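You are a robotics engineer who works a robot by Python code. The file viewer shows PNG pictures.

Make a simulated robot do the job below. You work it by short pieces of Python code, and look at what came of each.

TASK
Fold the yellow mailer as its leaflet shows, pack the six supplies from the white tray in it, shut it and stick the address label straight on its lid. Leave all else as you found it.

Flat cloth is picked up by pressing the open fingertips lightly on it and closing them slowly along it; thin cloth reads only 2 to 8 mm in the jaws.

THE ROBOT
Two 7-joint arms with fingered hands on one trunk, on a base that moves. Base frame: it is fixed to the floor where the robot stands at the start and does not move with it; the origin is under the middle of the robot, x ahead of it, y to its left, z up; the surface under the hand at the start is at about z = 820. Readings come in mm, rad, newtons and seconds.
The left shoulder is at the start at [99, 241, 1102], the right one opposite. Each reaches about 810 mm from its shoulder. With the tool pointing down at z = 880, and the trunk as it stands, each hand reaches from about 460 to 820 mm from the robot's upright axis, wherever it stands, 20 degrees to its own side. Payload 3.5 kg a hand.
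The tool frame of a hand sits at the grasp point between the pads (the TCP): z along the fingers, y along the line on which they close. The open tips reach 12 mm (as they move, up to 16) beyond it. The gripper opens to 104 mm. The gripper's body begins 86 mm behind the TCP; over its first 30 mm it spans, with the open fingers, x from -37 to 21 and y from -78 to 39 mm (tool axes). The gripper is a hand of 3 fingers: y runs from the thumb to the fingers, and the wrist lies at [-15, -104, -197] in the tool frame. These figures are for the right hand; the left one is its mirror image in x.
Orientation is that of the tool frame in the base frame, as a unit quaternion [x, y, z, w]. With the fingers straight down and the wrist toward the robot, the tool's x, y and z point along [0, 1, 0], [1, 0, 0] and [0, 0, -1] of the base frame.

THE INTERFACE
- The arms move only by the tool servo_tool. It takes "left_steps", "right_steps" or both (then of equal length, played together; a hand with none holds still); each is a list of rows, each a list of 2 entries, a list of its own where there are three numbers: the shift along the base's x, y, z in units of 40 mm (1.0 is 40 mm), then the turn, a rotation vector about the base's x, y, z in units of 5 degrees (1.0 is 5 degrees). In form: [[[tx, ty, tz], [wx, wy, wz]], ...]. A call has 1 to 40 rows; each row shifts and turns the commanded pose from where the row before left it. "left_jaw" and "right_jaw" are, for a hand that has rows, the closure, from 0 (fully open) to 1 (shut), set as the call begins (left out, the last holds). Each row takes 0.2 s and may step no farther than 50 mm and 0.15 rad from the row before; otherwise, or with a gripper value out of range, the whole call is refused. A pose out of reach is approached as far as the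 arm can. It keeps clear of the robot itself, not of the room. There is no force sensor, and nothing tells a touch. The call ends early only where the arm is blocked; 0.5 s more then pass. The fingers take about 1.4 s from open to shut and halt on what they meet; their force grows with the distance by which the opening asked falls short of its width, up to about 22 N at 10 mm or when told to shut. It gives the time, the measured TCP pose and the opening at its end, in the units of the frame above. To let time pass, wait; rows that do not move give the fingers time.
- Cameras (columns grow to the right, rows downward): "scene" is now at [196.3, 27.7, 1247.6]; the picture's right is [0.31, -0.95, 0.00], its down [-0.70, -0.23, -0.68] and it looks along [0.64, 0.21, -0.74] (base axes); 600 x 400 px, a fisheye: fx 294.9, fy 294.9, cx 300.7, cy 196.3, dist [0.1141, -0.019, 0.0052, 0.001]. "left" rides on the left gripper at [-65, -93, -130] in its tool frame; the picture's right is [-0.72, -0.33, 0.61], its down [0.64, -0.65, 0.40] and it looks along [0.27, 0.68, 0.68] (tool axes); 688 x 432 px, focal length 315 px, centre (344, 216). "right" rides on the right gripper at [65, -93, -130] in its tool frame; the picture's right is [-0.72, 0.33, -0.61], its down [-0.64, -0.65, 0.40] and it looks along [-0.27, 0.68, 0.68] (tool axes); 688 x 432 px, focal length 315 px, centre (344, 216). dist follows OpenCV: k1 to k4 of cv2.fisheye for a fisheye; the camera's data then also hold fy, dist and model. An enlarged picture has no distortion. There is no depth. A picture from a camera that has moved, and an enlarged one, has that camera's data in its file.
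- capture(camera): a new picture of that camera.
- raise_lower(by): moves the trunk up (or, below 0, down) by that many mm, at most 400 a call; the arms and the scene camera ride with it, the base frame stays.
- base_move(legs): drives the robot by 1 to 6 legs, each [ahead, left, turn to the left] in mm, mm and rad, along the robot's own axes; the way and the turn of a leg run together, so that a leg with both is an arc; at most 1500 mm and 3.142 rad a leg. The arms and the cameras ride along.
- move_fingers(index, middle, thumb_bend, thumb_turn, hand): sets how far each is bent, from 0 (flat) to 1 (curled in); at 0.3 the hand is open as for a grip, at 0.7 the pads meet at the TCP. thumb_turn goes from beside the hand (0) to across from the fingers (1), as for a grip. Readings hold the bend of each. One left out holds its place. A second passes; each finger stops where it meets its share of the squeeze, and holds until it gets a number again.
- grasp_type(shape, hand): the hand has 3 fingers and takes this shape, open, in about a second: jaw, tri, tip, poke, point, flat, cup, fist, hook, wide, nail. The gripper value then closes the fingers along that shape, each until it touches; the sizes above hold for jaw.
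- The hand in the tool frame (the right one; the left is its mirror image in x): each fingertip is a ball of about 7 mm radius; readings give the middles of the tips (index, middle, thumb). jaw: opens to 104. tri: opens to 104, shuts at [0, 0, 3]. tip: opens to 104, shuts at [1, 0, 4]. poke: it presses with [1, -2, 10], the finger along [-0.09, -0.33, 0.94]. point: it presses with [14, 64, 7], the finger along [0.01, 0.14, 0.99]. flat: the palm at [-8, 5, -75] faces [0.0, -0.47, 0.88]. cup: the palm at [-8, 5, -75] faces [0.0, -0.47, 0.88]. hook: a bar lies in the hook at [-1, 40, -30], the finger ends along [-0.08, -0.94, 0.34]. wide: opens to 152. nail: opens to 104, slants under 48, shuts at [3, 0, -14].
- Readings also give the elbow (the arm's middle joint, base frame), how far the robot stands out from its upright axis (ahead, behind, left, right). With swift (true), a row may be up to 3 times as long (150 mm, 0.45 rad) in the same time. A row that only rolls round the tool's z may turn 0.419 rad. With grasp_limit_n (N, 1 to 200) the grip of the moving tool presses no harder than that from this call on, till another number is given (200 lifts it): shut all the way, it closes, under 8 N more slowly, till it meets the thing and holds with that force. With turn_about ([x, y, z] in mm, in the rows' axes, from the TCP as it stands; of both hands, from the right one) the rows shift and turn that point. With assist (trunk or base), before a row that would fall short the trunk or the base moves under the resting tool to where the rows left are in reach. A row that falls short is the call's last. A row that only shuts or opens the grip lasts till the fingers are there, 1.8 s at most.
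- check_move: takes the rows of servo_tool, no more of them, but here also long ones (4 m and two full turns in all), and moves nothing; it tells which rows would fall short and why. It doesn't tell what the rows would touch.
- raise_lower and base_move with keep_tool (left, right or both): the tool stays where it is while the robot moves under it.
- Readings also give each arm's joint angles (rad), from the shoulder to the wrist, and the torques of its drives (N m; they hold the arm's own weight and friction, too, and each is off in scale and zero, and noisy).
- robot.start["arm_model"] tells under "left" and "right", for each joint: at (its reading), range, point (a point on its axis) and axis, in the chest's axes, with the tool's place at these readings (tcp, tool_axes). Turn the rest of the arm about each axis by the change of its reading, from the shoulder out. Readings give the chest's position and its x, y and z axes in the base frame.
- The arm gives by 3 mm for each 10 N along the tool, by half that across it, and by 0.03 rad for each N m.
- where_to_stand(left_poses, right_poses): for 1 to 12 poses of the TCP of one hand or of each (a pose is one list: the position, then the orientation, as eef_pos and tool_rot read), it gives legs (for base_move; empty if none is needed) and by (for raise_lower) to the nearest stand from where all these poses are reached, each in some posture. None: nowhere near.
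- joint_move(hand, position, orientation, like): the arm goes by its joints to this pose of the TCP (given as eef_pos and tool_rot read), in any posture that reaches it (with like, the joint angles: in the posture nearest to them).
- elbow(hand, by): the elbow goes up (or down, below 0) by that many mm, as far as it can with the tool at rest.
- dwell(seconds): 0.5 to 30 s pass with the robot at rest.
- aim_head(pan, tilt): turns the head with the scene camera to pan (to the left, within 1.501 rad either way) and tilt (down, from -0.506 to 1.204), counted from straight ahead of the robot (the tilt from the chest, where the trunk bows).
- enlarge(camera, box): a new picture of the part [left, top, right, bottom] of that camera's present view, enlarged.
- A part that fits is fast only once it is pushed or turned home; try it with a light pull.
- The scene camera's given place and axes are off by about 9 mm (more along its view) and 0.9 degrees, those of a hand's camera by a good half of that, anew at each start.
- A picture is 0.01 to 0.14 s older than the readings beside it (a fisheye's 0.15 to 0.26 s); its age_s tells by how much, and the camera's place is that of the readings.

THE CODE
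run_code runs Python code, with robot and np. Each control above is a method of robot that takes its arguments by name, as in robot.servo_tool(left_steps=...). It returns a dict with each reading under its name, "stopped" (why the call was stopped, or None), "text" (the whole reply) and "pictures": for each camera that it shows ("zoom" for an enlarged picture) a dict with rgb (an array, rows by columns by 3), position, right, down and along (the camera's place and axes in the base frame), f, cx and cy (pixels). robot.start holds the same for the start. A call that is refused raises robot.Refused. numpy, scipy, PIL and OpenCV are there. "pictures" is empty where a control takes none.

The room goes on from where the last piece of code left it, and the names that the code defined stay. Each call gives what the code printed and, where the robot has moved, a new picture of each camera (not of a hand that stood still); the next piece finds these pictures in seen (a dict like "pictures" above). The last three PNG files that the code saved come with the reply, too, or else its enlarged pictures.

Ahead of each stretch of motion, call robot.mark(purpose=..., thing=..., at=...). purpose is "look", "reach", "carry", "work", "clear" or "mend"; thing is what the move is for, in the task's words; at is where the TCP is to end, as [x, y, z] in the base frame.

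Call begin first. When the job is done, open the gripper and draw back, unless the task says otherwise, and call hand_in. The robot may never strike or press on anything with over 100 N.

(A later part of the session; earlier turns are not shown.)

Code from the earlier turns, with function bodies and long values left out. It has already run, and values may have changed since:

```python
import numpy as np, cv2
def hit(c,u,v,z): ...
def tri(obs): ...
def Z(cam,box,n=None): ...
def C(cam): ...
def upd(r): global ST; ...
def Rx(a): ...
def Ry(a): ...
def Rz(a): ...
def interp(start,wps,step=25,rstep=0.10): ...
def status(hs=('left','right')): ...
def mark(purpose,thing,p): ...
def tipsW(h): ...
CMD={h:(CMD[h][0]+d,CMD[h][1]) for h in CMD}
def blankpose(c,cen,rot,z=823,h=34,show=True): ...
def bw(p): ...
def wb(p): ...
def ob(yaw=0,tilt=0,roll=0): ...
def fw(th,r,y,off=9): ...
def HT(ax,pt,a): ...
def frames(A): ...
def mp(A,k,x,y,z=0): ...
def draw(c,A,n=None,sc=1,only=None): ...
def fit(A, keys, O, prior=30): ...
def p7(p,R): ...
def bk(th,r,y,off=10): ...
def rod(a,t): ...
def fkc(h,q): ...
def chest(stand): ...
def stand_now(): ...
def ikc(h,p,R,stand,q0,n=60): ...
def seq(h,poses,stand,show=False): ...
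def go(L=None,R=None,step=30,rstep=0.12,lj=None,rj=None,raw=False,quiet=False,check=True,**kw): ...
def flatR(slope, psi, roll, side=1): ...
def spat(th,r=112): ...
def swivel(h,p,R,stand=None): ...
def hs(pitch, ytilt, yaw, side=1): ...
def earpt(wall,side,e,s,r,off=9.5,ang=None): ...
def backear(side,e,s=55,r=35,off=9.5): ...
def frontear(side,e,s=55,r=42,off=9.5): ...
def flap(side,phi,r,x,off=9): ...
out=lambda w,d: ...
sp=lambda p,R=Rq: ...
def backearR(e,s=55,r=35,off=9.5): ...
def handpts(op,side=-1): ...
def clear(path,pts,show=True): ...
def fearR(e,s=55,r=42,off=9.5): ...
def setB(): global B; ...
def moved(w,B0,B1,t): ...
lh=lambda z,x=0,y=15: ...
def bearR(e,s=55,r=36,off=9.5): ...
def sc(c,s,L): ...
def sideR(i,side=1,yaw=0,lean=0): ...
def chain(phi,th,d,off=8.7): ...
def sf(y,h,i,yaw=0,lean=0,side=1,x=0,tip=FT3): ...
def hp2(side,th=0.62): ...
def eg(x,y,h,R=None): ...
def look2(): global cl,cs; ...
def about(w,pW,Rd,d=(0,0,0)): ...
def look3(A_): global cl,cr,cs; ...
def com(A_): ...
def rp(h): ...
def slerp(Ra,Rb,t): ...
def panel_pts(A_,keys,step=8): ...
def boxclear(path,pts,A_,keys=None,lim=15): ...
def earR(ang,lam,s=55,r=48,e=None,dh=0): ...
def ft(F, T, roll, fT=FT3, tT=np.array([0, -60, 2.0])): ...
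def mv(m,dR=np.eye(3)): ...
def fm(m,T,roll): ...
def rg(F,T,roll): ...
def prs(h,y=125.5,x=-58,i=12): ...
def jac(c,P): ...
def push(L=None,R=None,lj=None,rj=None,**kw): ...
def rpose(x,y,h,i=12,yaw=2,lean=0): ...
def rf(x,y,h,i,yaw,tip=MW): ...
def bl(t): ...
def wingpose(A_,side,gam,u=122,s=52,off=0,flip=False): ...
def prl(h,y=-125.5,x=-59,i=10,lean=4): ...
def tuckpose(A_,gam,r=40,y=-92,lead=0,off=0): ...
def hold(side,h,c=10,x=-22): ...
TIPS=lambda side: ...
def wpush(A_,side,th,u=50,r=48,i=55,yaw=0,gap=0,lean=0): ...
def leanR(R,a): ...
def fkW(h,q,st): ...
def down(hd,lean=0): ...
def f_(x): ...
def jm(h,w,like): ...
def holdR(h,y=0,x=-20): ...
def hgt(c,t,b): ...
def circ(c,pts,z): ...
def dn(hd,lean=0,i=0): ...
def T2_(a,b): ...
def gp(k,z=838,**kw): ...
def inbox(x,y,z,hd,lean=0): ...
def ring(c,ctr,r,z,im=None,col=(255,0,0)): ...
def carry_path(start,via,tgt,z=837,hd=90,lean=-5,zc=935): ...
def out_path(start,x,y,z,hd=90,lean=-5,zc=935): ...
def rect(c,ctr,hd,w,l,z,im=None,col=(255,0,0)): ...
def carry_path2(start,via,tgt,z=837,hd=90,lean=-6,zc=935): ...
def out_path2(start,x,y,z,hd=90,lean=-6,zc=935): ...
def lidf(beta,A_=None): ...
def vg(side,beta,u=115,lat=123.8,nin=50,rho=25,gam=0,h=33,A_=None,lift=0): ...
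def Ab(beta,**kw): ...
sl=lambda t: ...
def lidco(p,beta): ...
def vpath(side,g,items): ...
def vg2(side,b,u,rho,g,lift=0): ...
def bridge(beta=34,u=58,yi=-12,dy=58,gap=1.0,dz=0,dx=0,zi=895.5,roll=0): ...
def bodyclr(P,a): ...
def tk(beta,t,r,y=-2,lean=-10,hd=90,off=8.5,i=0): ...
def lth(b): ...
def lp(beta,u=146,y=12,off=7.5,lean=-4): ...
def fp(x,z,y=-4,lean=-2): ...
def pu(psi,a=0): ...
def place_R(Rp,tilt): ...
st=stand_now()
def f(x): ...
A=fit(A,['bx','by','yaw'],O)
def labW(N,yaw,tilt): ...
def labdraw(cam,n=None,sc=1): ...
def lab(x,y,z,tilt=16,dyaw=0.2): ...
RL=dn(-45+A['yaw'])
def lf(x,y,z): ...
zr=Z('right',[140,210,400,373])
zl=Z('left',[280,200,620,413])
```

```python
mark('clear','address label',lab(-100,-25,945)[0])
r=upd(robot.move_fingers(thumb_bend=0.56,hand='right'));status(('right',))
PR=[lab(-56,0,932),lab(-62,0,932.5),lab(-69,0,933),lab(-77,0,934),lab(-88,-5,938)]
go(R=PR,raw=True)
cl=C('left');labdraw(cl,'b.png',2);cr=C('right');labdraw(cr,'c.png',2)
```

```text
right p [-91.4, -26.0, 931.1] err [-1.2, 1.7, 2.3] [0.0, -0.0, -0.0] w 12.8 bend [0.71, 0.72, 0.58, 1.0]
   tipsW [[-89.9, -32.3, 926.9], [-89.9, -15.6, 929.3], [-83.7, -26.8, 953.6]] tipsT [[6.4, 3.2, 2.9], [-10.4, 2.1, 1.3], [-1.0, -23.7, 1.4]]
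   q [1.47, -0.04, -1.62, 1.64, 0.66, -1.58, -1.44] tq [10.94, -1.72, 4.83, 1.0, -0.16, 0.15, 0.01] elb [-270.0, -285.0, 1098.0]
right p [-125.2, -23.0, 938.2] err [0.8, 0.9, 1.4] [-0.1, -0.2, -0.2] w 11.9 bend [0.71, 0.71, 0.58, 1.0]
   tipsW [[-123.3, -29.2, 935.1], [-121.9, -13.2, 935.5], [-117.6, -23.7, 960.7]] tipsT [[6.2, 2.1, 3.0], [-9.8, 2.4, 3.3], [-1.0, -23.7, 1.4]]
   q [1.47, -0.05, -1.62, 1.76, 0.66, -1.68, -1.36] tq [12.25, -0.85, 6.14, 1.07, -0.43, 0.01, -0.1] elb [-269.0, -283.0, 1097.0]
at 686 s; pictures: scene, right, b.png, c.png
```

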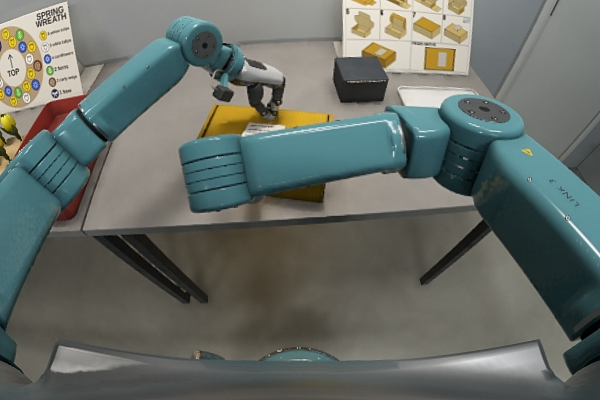

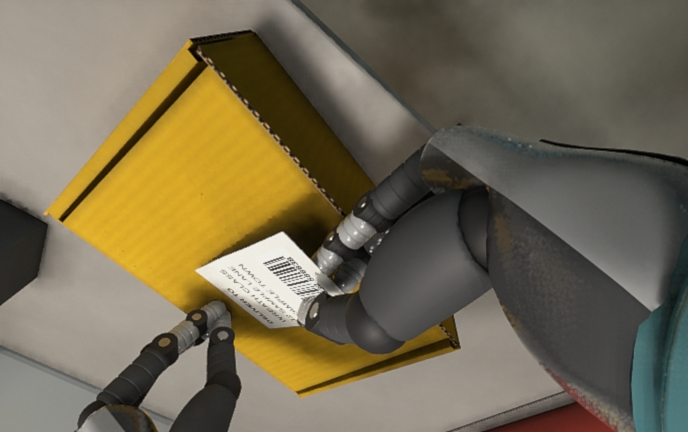

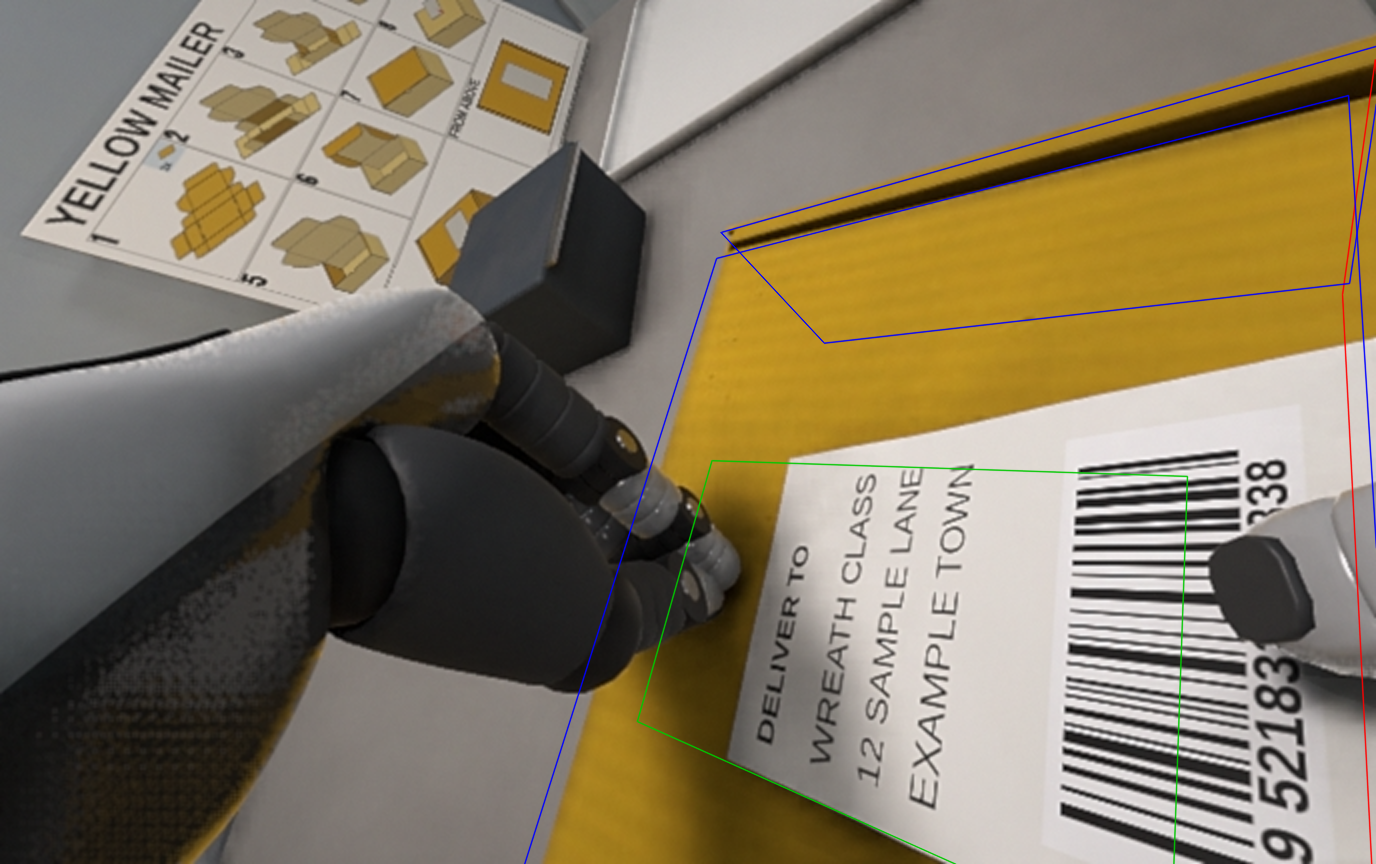

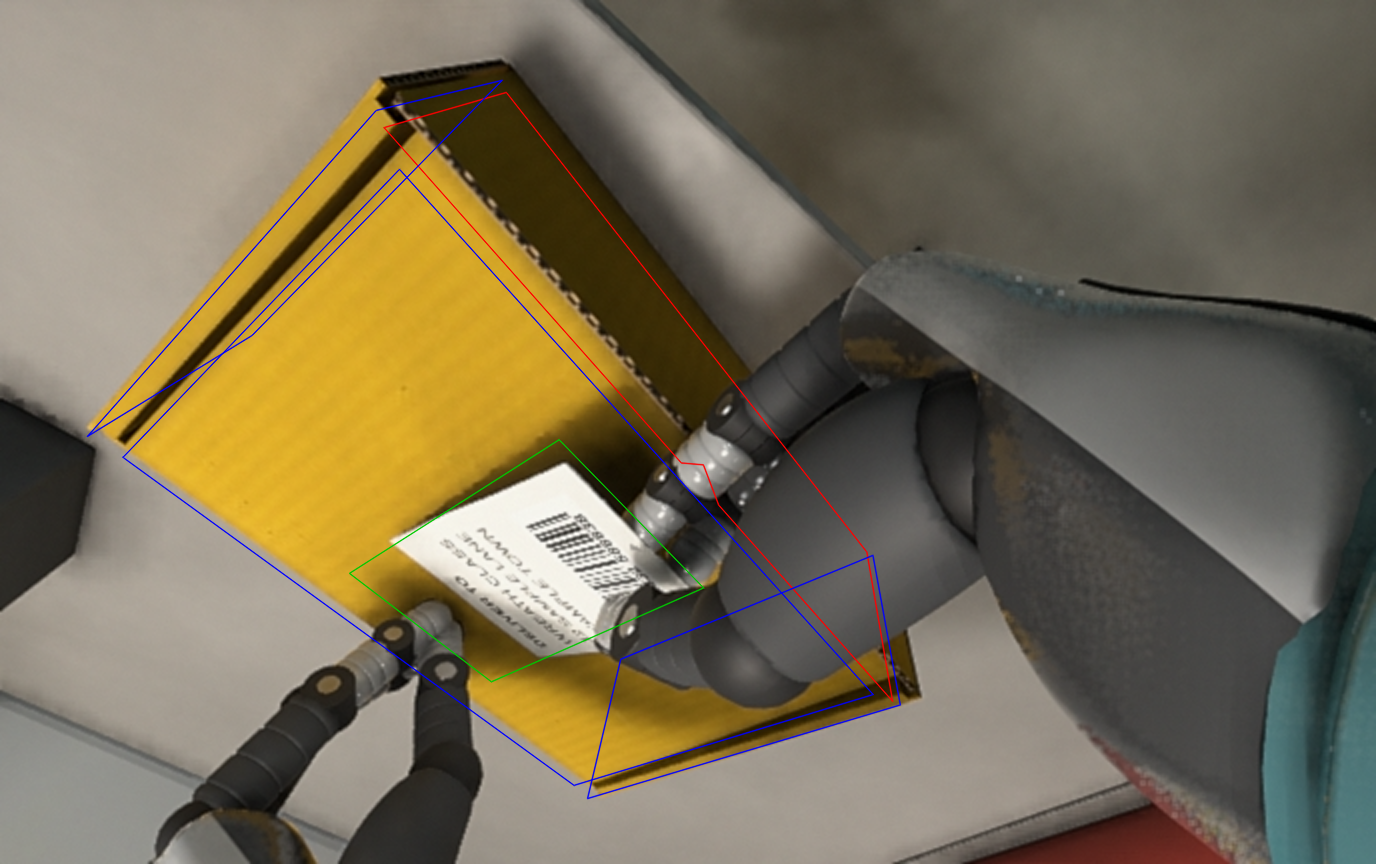

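```python
zr=Z('right',[260,210,400,310],'c.png')
zr2=Z('right',[170,190,410,341],'a.png')
zl=Z('left',[340,140,688,432],'b.png')
status(('left','right'))
```

```text
left p [-5.1, -46.7, 915.9] err [0.8, -0.4, 4.4] [-0.2, -0.1, 0.3] w 0.1 bend [0.71, 0.72, 0.73, 1.0]
   tipsW [[-9.5, -52.2, 912.1], [3.9, -42.0, 912.6], [-3.9, -43.6, 915.4]] tipsT [[-6.6, 2.4, 3.8], [10.1, 0.7, 3.3], [2.6, -2.0, 0.5]]
   q [1.3, 0.39, -1.05, 1.31, 1.2, -1.14, -0.18] tq [8.03, 0.24, 4.28, 2.02, 0.0, 0.01, 0.02] elb [-245.0, 244.0, 1067.0]
right p [-125.2, -23.0, 938.2] err [0.8, 0.9, 1.4] [-0.1, -0.2, -0.2] w 11.9 bend [0.71, 0.71, 0.58, 1.0]
   tipsW [[-123.3, -29.2, 935.1], [-121.9, -13.2, 935.5], [-117.6, -23.7, 960.7]] tipsT [[6.2, 2.1, 3.0], [-9.8, 2.4, 3.3], [-1.0, -23.7, 1.4]]
   q [1.47, -0.05, -1.62, 1.76, 0.66, -1.68, -1.36] tq [12.25, -0.85, 6.14, 1.07, -0.43, 0.01, -0.1] elb [-269.0, -283.0, 1097.0]
at 686 s; pictures: c.png, a.png, b.png
```

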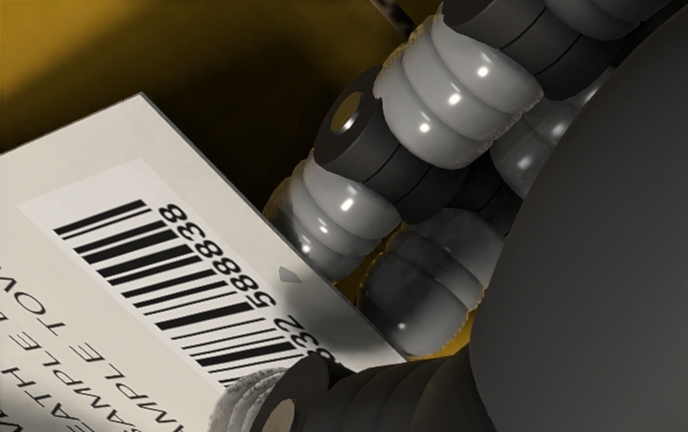

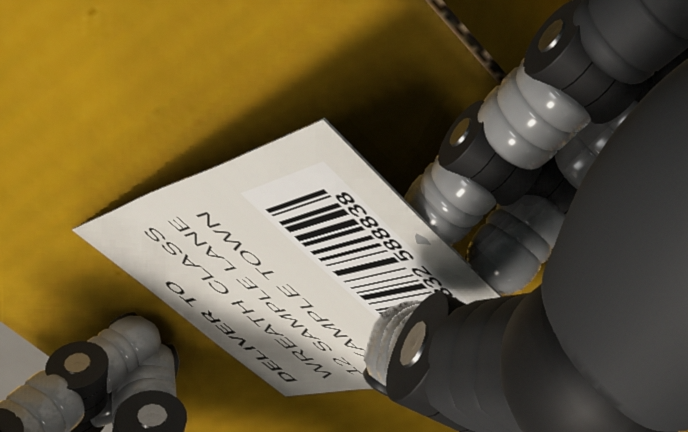

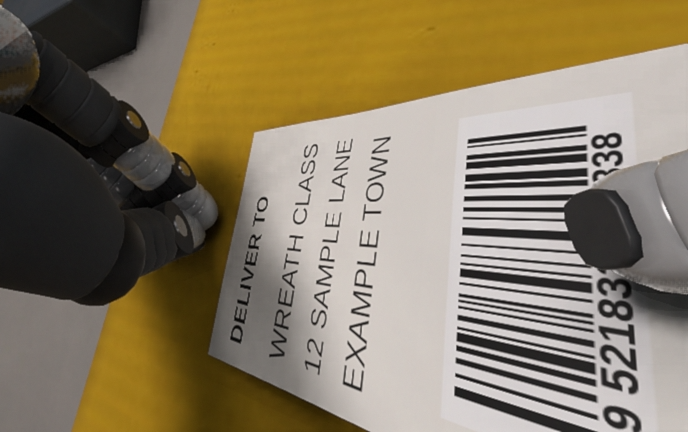

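```python
O=[(cr,88/2,428/2,'oR',85.5,-215,-1.5),(cr,122/2,445/2,'lid',166,-121,-1.5),(cr,595/2,793/2,'oL',85.5,215,-1.5),(cr,921/2,697/2,'oL',-85.5,215,-1.5),(cr,381/2,77/2,'oR',-85.5,-215,-1.5),(cr,510/2,62/2,'oR',-85.5,-131.5,-1.5),(cl,728/2,230/2,'oR',85.5,-215,-1.5),(cl,729/2,252/2,'lid',166,-121,-1.5)]
A3=fit(A,['bx','by','yaw','bz'],O)
A.update(bx=A3['bx'],by=A3['by'],yaw=A3['yaw']);setB()
P={}
for k,l_,r_ in (('FR',(255,132),(73,229)),('FL',(208,353),(287,396))):
    p,e=tri([(zl,*l_),(zr2,*r_)]);P[k]=p;print(k,wb(p).round(1),np.round(e,1))
for z in (922,926,930,934,938):
    p=hit(zr2,324,119,z);print(z,wb(p).round(1),np.linalg.norm(p-P['FR']).round(1),wb(hit(zr2,497,295,z)).round(1),wb(hit(zr2,422,240,z)).round(1))
print('R tips',[wb(np.array(t)).round(1) for t in tipsW('right')],'L',[wb(np.array(t)).round(1) for t in tipsW('left')])
cs_=Z('scene',[215,95,325,175],'a.png')
```

```text
{'bx': np.float64(-51.7), 'by': np.float64(-36.0), 'yaw': np.float64(-13.5), 'bz': np.float64(820.6)} res [1.6, -2.2, 0.1, 1.8, 3.0, 0.7, -1.2, -0.2, 0.2, 1.7, -1.3, -1.2, 3.8, -1.8, -0.9, -0.7]
FR [ 36.9 -38.9 903.6] [0.2 0.2]
FL [ 34.6  38.4 904. ] [0.2 0.2]
922 [-58.6 -34.9 922. ] 97.3 [-57.8  22.8 922. ] [-54.1   0.9 922. ]
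926 [-61.6 -36.4 926. ] 101.0 [-60.9  19.6 926. ] [-57.3  -1.7 926. ]
930 [-64.6 -37.9 930. ] 104.9 [-63.9  16.5 930. ] [-60.4  -4.2 930. ]
934 [-67.6 -39.4 934. ] 108.8 [-66.9  13.3 934. ] [-63.6  -6.7 934. ]
938 [-70.6 -40.9 938. ] 112.9 [-70.   10.1 938. ] [-66.7  -9.3 938. ]
R tips [array([-71.2, -10.1, 935.1]), array([-73.6,   5.8, 935.5]), array([-66.9,  -3.4, 960.7])] L [array([ 44.9,  -5.8, 912.1]), array([ 55.5,   7.2, 912.6]), array([ 48.3,   3.8, 915.4])]
at 686 s; pictures: a.png
```

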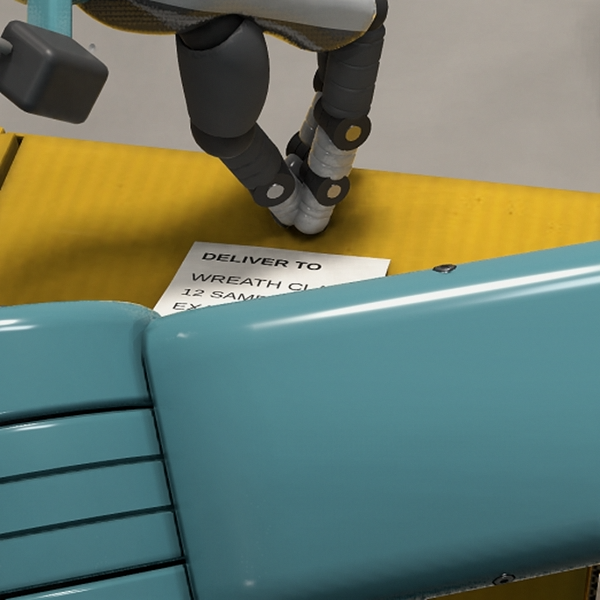

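```python
RB=Rz(A['yaw']);pR0,RR0=CMD['right']
mark('mend','address label',pR0+RB@[18.7,2.7,-3])
go(L=[(CMD['left'][0]+[0,0,6],RL),lf(44,0,930)],raw=True,quiet=True)
go(R=[(pR0+RB@(np.array([17,2.7,-3])*t),RR0) for t in (0.15,0.35,0.55,0.75,0.9,1)],raw=True)
zr=Z('right',[140,210,400,373]);labdraw(zr,'c.png')
zl=Z('left',[280,180,680,431]);labdraw(zl,'b.png')
```

```text
right p [-108.0, -24.0, 934.1] err [0.8, 1.3, 0.3] [-0.1, -0.2, -0.2] w 11.9 bend [0.71, 0.71, 0.58, 1.0]
   tipsW [[-106.1, -30.2, 931.0], [-104.7, -14.3, 931.4], [-100.4, -24.7, 956.6]] tipsT [[6.2, 2.1, 3.0], [-9.8, 2.4, 3.3], [-1.0, -23.7, 1.4]]
   q [1.47, -0.04, -1.62, 1.7, 0.66, -1.63, -1.4] tq [12.57, -0.93, 5.98, 1.17, -0.42, -0.03, -0.09] elb [-269.0, -284.0, 1100.0]
at 688 s; pictures: scene, right, left, c.png, b.png
```

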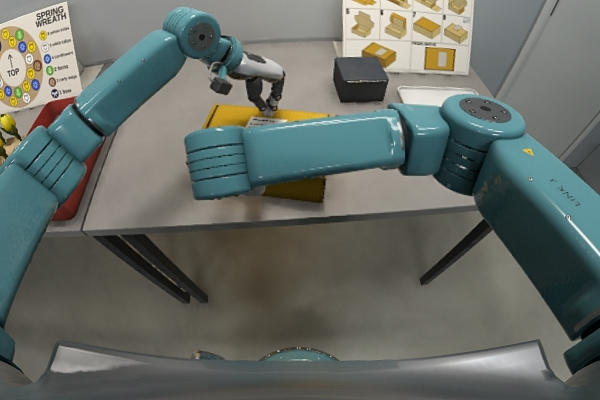

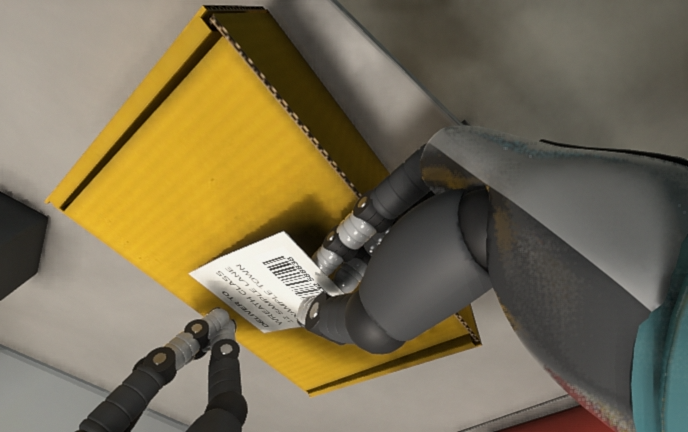

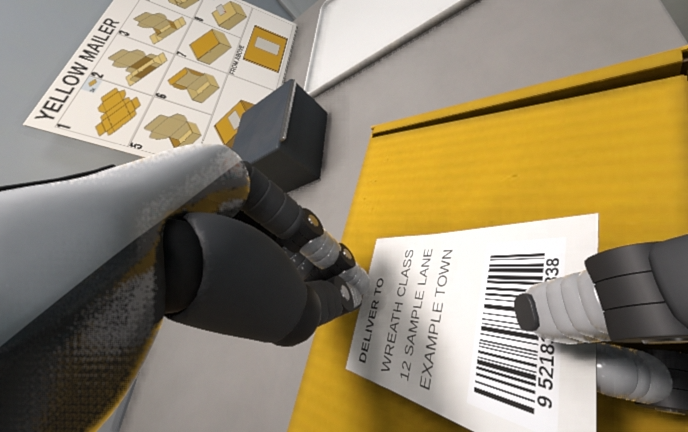

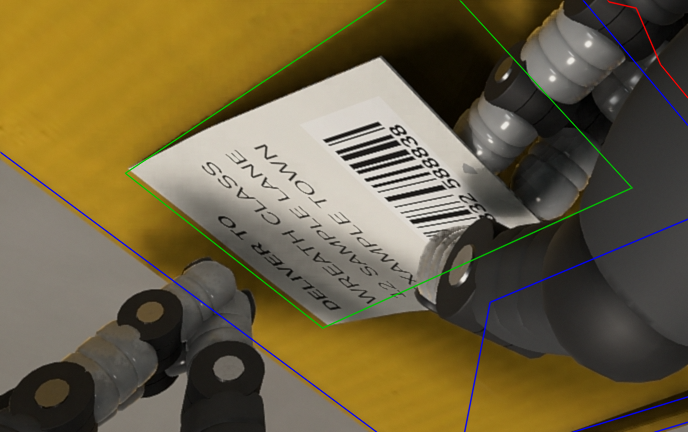

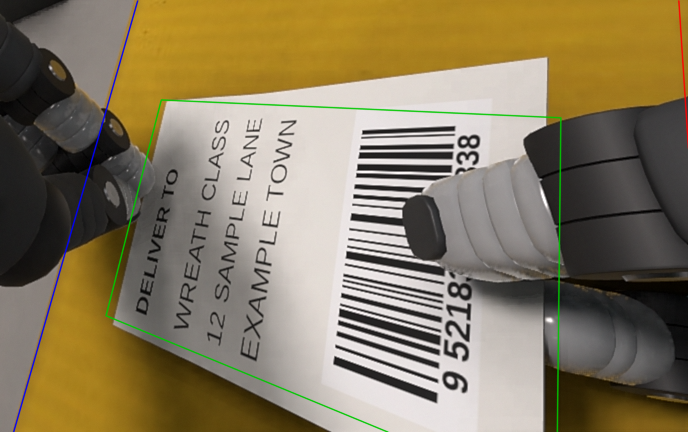

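```python
for k,l_,r_ in (('FR',(167,101),(129,168)),('FL',(113,324),(322,326)),('NR',(547,57),(380,56))):
    p,e=tri([(zl,*l_),(zr,*r_)]);print(k,wb(p).round(1),np.round(e,1))
print([wb(hit(zl,u,v,904.5)).round(1) for u,v in ((135,2),(14,428))],[wb(hit(zr,u,v,904.5)).round(1) for u,v in ((0,150),(378,430))])
print('R tips',[wb(np.array(t)).round(1) for t in tipsW('right')])
z1=Z('right',[295,240,365,290],'c.png');z2=Z('left',[560,300,688,400],'b.png')
```

```text
FR [ 56.  -38.2 904.1] [0.4 0.4]
FL [ 56.8  38.9 903.7] [1.8 1.8]
NR [-55.8 -39.3 937.2] [0.7 0.7]
[array([ 85.4, -82.5, 904.5]), array([ 84.4,  81.7, 904.5])] [array([ 83.3, -63.1, 904.5]), array([ 82.7,  88.6, 904.5])]
R tips [array([-54.2,  -7. , 931. ]), array([-56.6,   8.8, 931.4]), array([-49.9,  -0.4, 956.6])]
at 688 s; pictures: c.png, b.png
```

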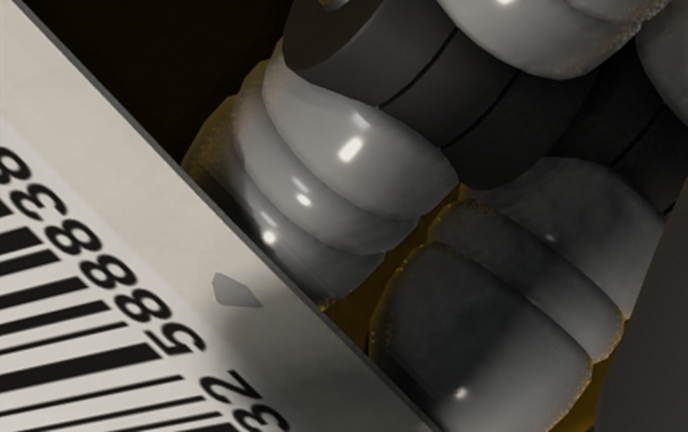

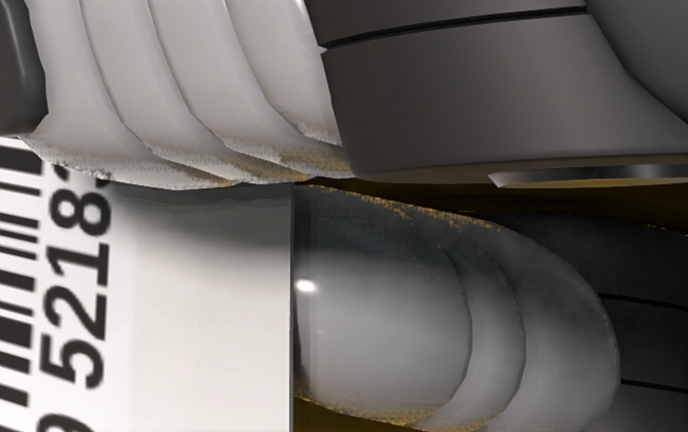

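```python
mark('work','address label',lf(47,0,915)[0])
pR0,RR0=CMD['right'];pr=(pR0+RB@[2,0,0],RR0)
push(L=[lf(46.5,0,z) for z in (926,922,919,916,913,910.5,909,909,909)],R=[pr]*9)
print([wb(np.array(t)).round(1) for t in tipsW('left')])
zr=Z('right',[140,210,400,373]);labdraw(zr,'c.png')
zl=Z('left',[280,180,680,431]);labdraw(zl,'b.png')
```

```text
left p [-5.6, -48.1, 915.6] err [0.9, -1.2, 6.6] [-0.2, -0.4, 0.1] w 0.1 bend [0.71, 0.72, 0.73, 1.0]
   tipsW [[-9.4, -51.5, 912.2], [3.4, -43.5, 912.3], [-4.4, -45.1, 915.1]] tipsT [[-5.0, 0.9, 3.4], [10.1, 0.7, 3.3], [2.6, -2.0, 0.5]]
   q [1.29, 0.38, -1.05, 1.31, 1.2, -1.14, -0.18] tq [6.77, -0.24, 2.7, 1.62, -0.07, -0.07, -0.04] elb [-246.0, 242.0, 1068.0]
right p [-106.9, -23.9, 933.2] err [-0.1, 1.8, -0.6] [0.0, -0.2, -0.1] w 12.6 bend [0.71, 0.71, 0.58, 1.0]
   tipsW [[-105.0, -29.8, 929.3], [-103.7, -14.2, 930.5], [-99.3, -24.7, 955.7]] tipsT [[5.9, 2.8, 3.2], [-9.8, 2.4, 3.3], [-1.0, -23.7, 1.4]]
   q [1.47, -0.04, -1.62, 1.7, 0.66, -1.62, -1.4] tq [12.22, -2.0, 5.91, 1.64, -0.42, -0.06, -0.03] elb [-270.0, -285.0, 1099.0]
[array([ 44.8,  -5.1, 912.2]), array([ 55.4,   5.6, 912.3]), array([ 48.1,   2.3, 915.1])]
at 690 s; pictures: scene, left, c.png, b.png
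```

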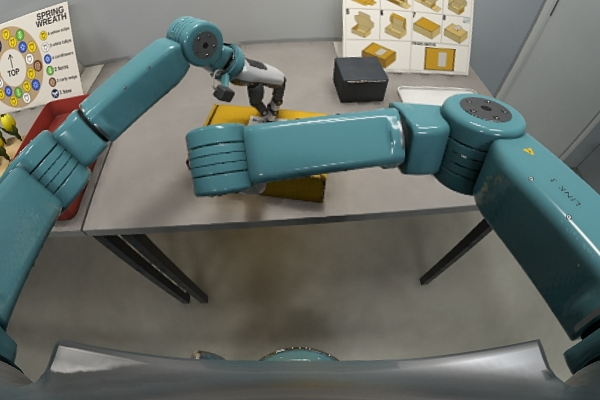

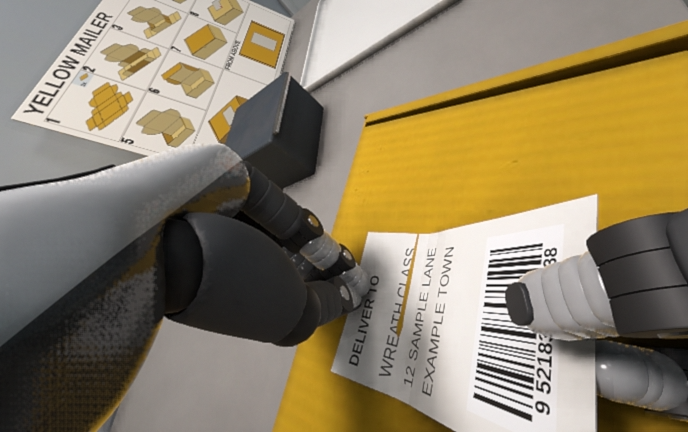

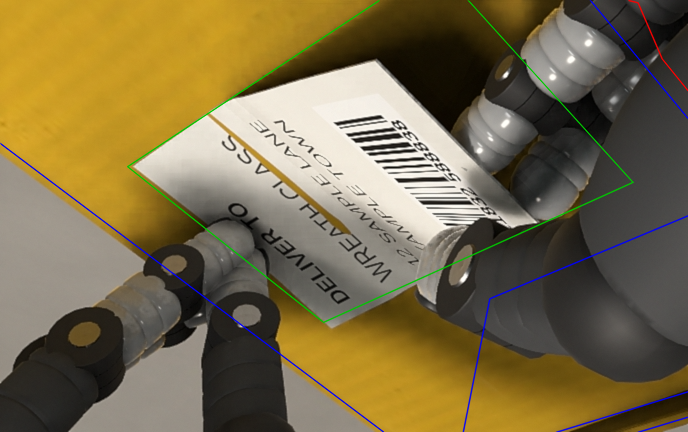

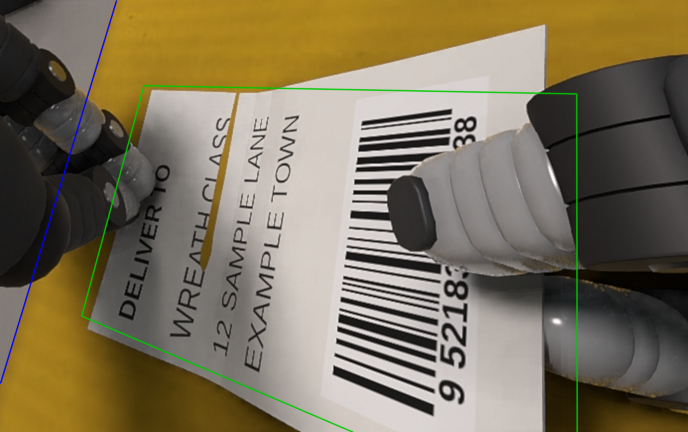

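```python
mark('clear','address label',pr[0]+RB@[-20,0,0])
go(R=[(pr[0]+RB@[-d_,0,0.5],RR0) for d_ in (2,4.5,7,8)],raw=True)
zr=Z('right',[140,210,400,373]);labdraw(zr,'c.png')
zl=Z('left',[280,180,680,431]);labdraw(zl,'b.png')
```

```text
right p [-114.0, -23.5, 934.5] err [0.7, 0.3, 0.2] [-0.1, -0.2, -0.2] w 14.1 bend [0.7, 0.71, 0.58, 1.0]
   tipsW [[-111.9, -29.4, 928.9], [-110.7, -13.8, 931.8], [-106.4, -24.2, 957.0]] tipsT [[6.0, 4.4, 3.8], [-9.8, 2.4, 3.3], [-1.0, -23.7, 1.4]]
   q [1.46, -0.05, -1.63, 1.71, 0.66, -1.64, -1.39] tq [11.47, -3.21, 6.29, 2.48, -0.32, -0.03, 0.02] elb [-270.0, -285.0, 1098.0]
at 691 s; pictures: scene, right, c.png, b.png
```

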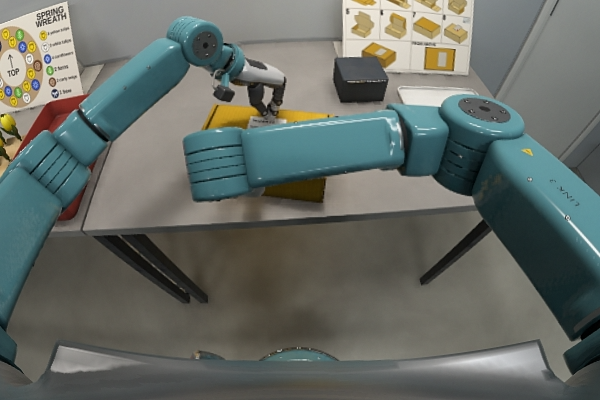

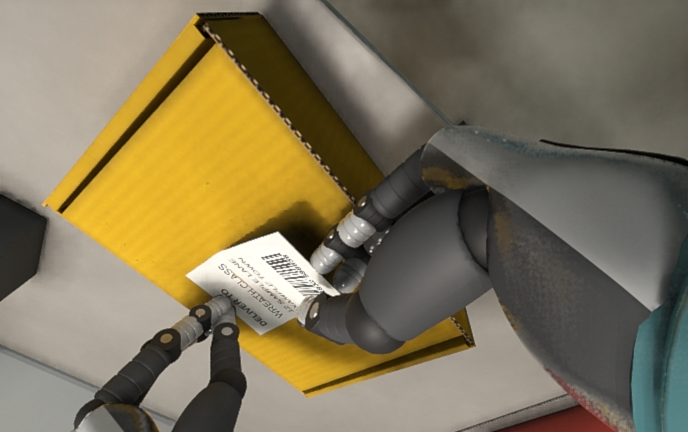

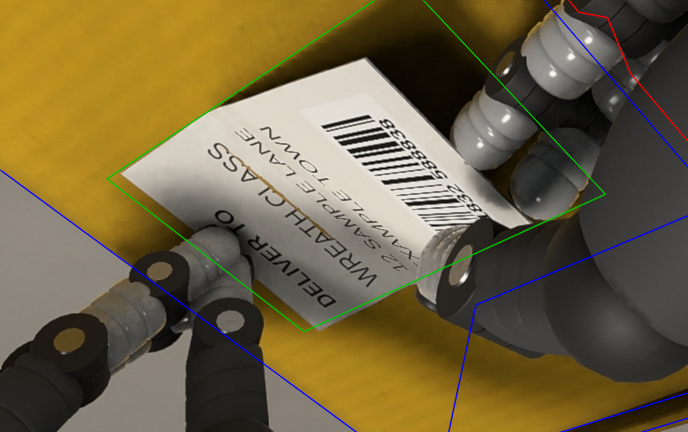

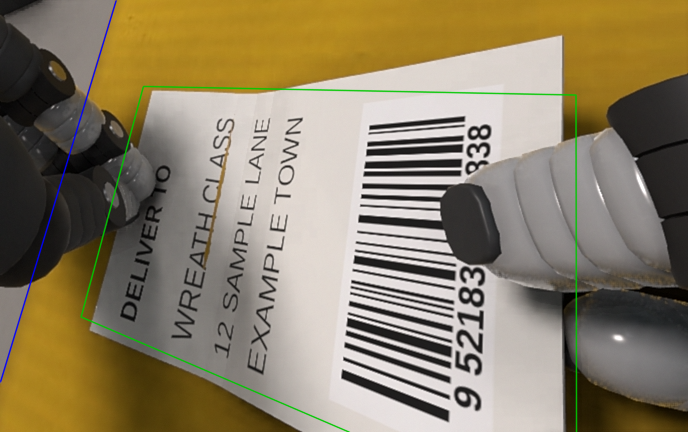

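```python
push(L=[lf(46.5,0,907.5)]*4,R=[(pr[0]+RB@[-d_,0,0.5],RR0) for d_ in (8.5,11,13.5,15)])
zr=Z('right',[140,210,400,373]);labdraw(zr,'c.png')
zl=Z('left',[280,180,680,431]);labdraw(zl,'b.png')
```

```text
left p [-5.7, -48.6, 915.4] err [0.9, -1.7, 7.9] [-0.4, -0.3, 0.2] w 0.1 bend [0.71, 0.72, 0.73, 1.0]
   tipsW [[-9.5, -52.0, 912.0], [3.4, -44.0, 912.1], [-4.0, -44.4, 915.1]] tipsT [[-5.0, 0.9, 3.4], [10.1, 0.7, 3.3], [3.6, -2.7, 0.3]]
   q [1.29, 0.38, -1.05, 1.31, 1.2, -1.14, -0.18] tq [5.78, 0.14, 1.41, 0.65, -0.27, -0.35, -0.12] elb [-246.0, 242.0, 1068.0]
right p [-121.6, -20.9, 935.4] err [-0.1, 1.3, 1.1] [-0.1, -0.3, -0.1] w 13.8 bend [0.71, 0.71, 0.58, 1.0]
   tipsW [[-119.6, -27.0, 933.1], [-118.3, -11.1, 932.7], [-112.0, -21.3, 960.2]] tipsT [[6.1, 1.3, 2.9], [-9.8, 2.4, 3.3], [-1.6, -26.4, 2.7]]
   q [1.46, -0.06, -1.63, 1.74, 0.66, -1.66, -1.37] tq [11.9, -1.9, 6.02, 1.31, -0.44, -0.17, 0.01] elb [-272.0, -282.0, 1100.0]
at 692 s; pictures: scene, right, c.png, b.png
```

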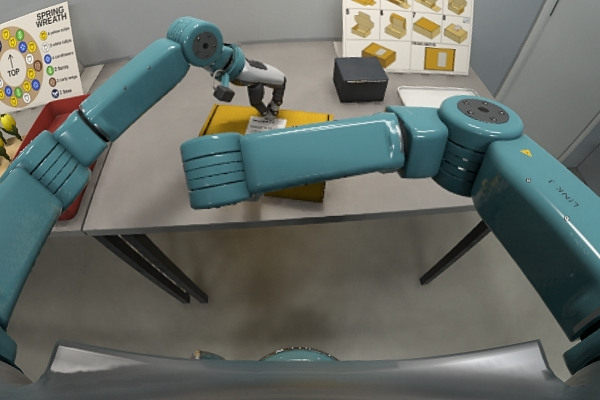

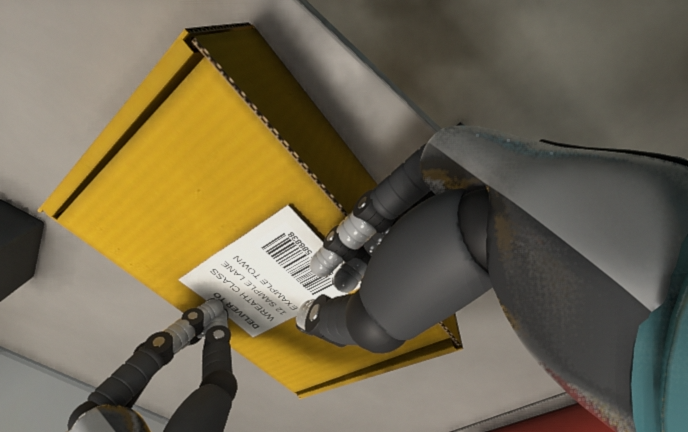

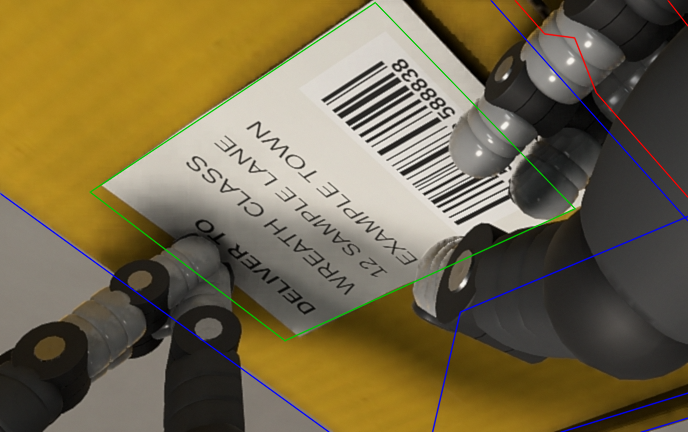

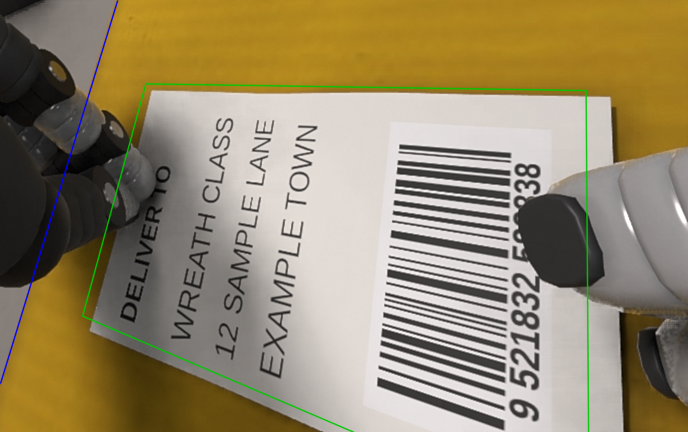

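```python
p0,R0=CMD['right'];REnd=(np.array([-130,-330,1000.]),Rz(8)@Ry(8)@pu(12))
PR=interp(CMD['right'],[(p0+RB@[-12,-8,14],R0),(p0+RB@[-18,-70,48],slerp(R0,REnd[1],0.25)),REnd],40,0.12)
boxclear(PR,handpts(20,-1),A,lim=30);print(np.round(seq('right',PR,st),2))
mark('clear','address label',REnd[0])
go(R=PR,raw=True)
mark('work','address label',lf(-2,0,915)[0])
push(L=[lf(46.5,0,914),lf(46,0,921),lf(34,0,926),lf(12,0,926),lf(-1,0,922),lf(-3,0,917),lf(-3,0,912),lf(-3,0,908.5),lf(-3,0,907),lf(-3,0,907),lf(-3,0,907)])
print([wb(np.array(t)).round(1) for t in tipsW('left')])
c=Z('scene',[175,80,345,215]);labdraw(c,'a.png',2)
cl=C('left');labdraw(cl,'b.png',1)
```

```text
10 {'f': (16, 'idx', 0), 'lid': (15, 'idx', 0), 'tuck': (15, 'idx', 0)}
[0.32 0.43 0.37 0.26 0.18 0.12 0.08 0.08 0.1  0.15]
right p [-132.9, -328.1, 1001.0] err [-2.9, 1.9, 1.0] [-0.1, -0.0, -0.2] w 13.8 bend [0.71, 0.71, 0.58, 1.0]
   tipsW [[-128.4, -332.9, 999.2], [-133.5, -317.8, 998.4], [-127.3, -325.1, 1026.8]] tipsT [[6.1, 1.3, 2.9], [-9.8, 2.4, 3.3], [-1.6, -26.4, 2.7]]
   q [1.59, 1.31, -1.61, 2.38, 0.87, -0.88, -2.26] tq [7.59, 0.91, 5.59, 0.77, -0.46, 0.33, 0.01] elb [-480.0, -593.0, 1159.0]
left p [-53.5, -34.5, 914.3] err [1.1, 0.8, 7.3] [-0.4, -0.3, 0.2] w 0.1 bend [0.71, 0.72, 0.73, 1.0]
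   tipsW [[-57.3, -37.9, 910.9], [-44.5, -29.9, 911.0], [-52.7, -32.6, 913.6]] tipsT [[-5.0, 0.9, 3.4], [10.1, 0.7, 3.3], [1.7, -1.2, 0.7]]
   q [1.23, 0.52, -1.07, 1.6, 1.15, -1.15, -0.02] tq [5.66, 0.07, 2.31, 1.36, 0.01, -0.18, -0.01] elb [-261.0, 283.0, 1058.0]
[array([ -5. ,  -3.1, 910.9]), array([  5.6,   7.7, 911. ]), array([ -1.7,   3.1, 913.6])]
at 697 s; pictures: scene, right, left, a.png, b.png
```

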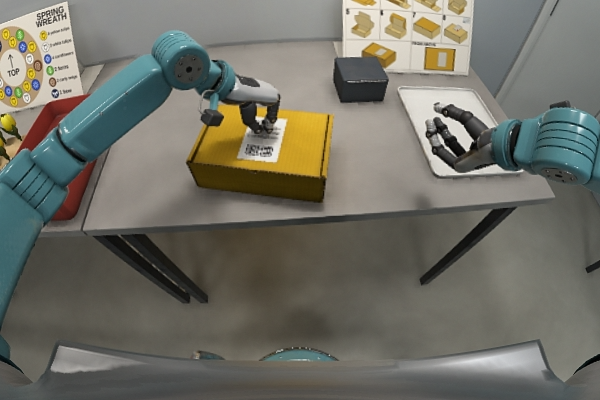

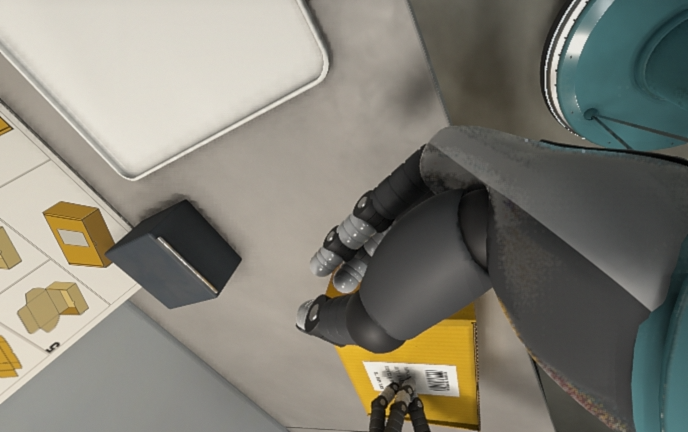

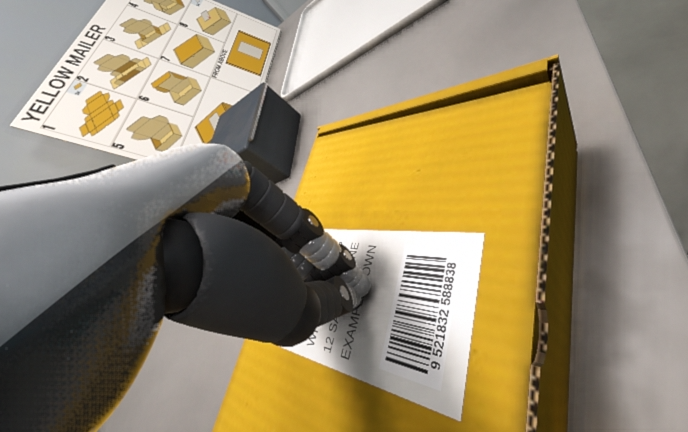

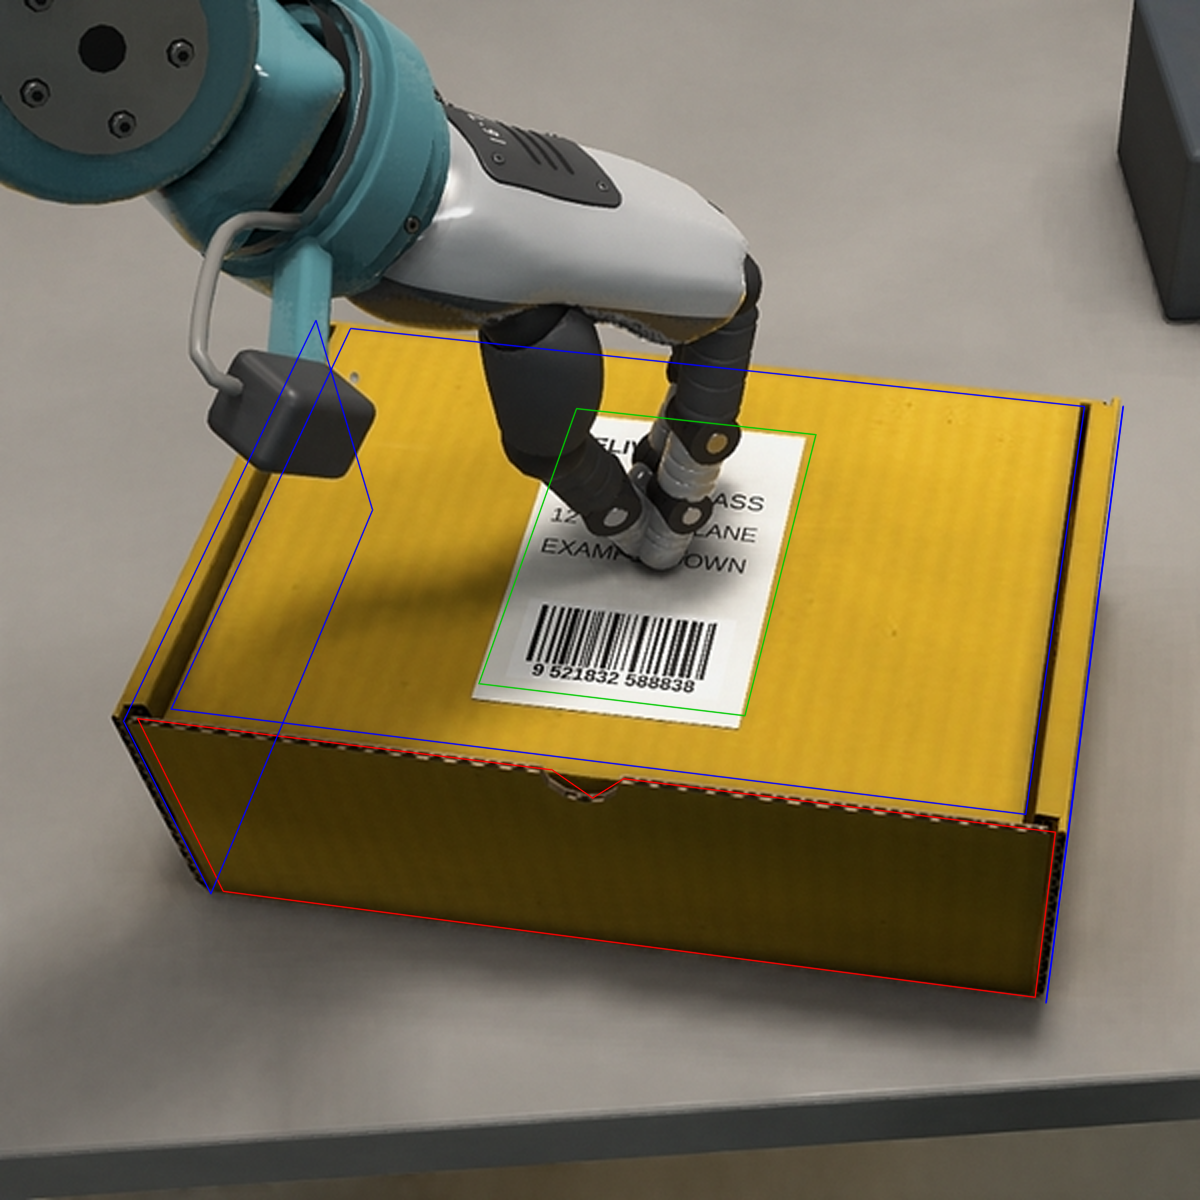

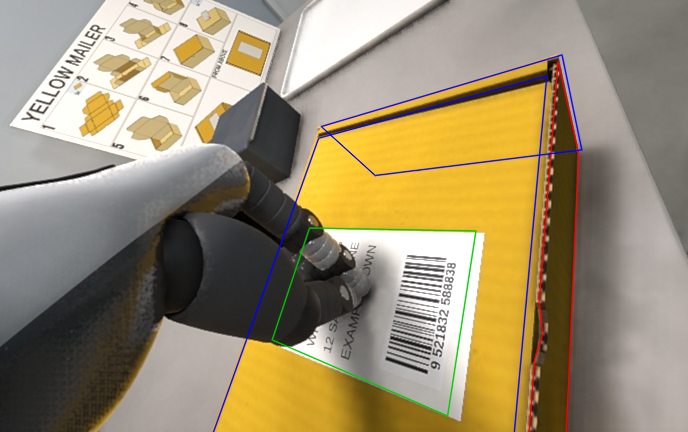

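```python
mark('work','address label',lf(-42,0,913)[0])
push(L=[lf(-3,0,913),lf(-3.5,0,920),lf(-14,0,925),lf(-32,0,924),lf(-41,0,920),lf(-42,0,915),lf(-42,0,910.5),lf(-42,0,907),lf(-42,0,905.5),lf(-42,0,905.5),lf(-42,0,905.5)])
print([wb(np.array(t)).round(1) for t in tipsW('left')])
c=Z('scene',[175,80,345,215]);labdraw(c,'a.png',2)
```

```text
left p [-90.5, -27.5, 914.2] err [2.1, -1.3, 8.7] [-0.3, -0.4, 0.2] w 0.1 bend [0.71, 0.72, 0.73, 1.0]
   tipsW [[-94.3, -30.9, 910.8], [-81.5, -22.9, 910.9], [-89.4, -24.9, 913.4]] tipsT [[-5.0, 0.9, 3.4], [10.1, 0.7, 3.3], [2.3, -1.6, 0.8]]
   q [1.18, 0.6, -1.06, 1.79, 1.1, -1.18, 0.09] tq [4.6, 0.56, 1.37, 0.64, -0.08, -0.38, -0.05] elb [-275.0, 303.0, 1050.0]
[array([-42.6,  -4.9, 910.8]), array([-32. ,   5.8, 910.9]), array([-39.2,   2. , 913.4])]
at 699 s; pictures: scene, left, a.png
```

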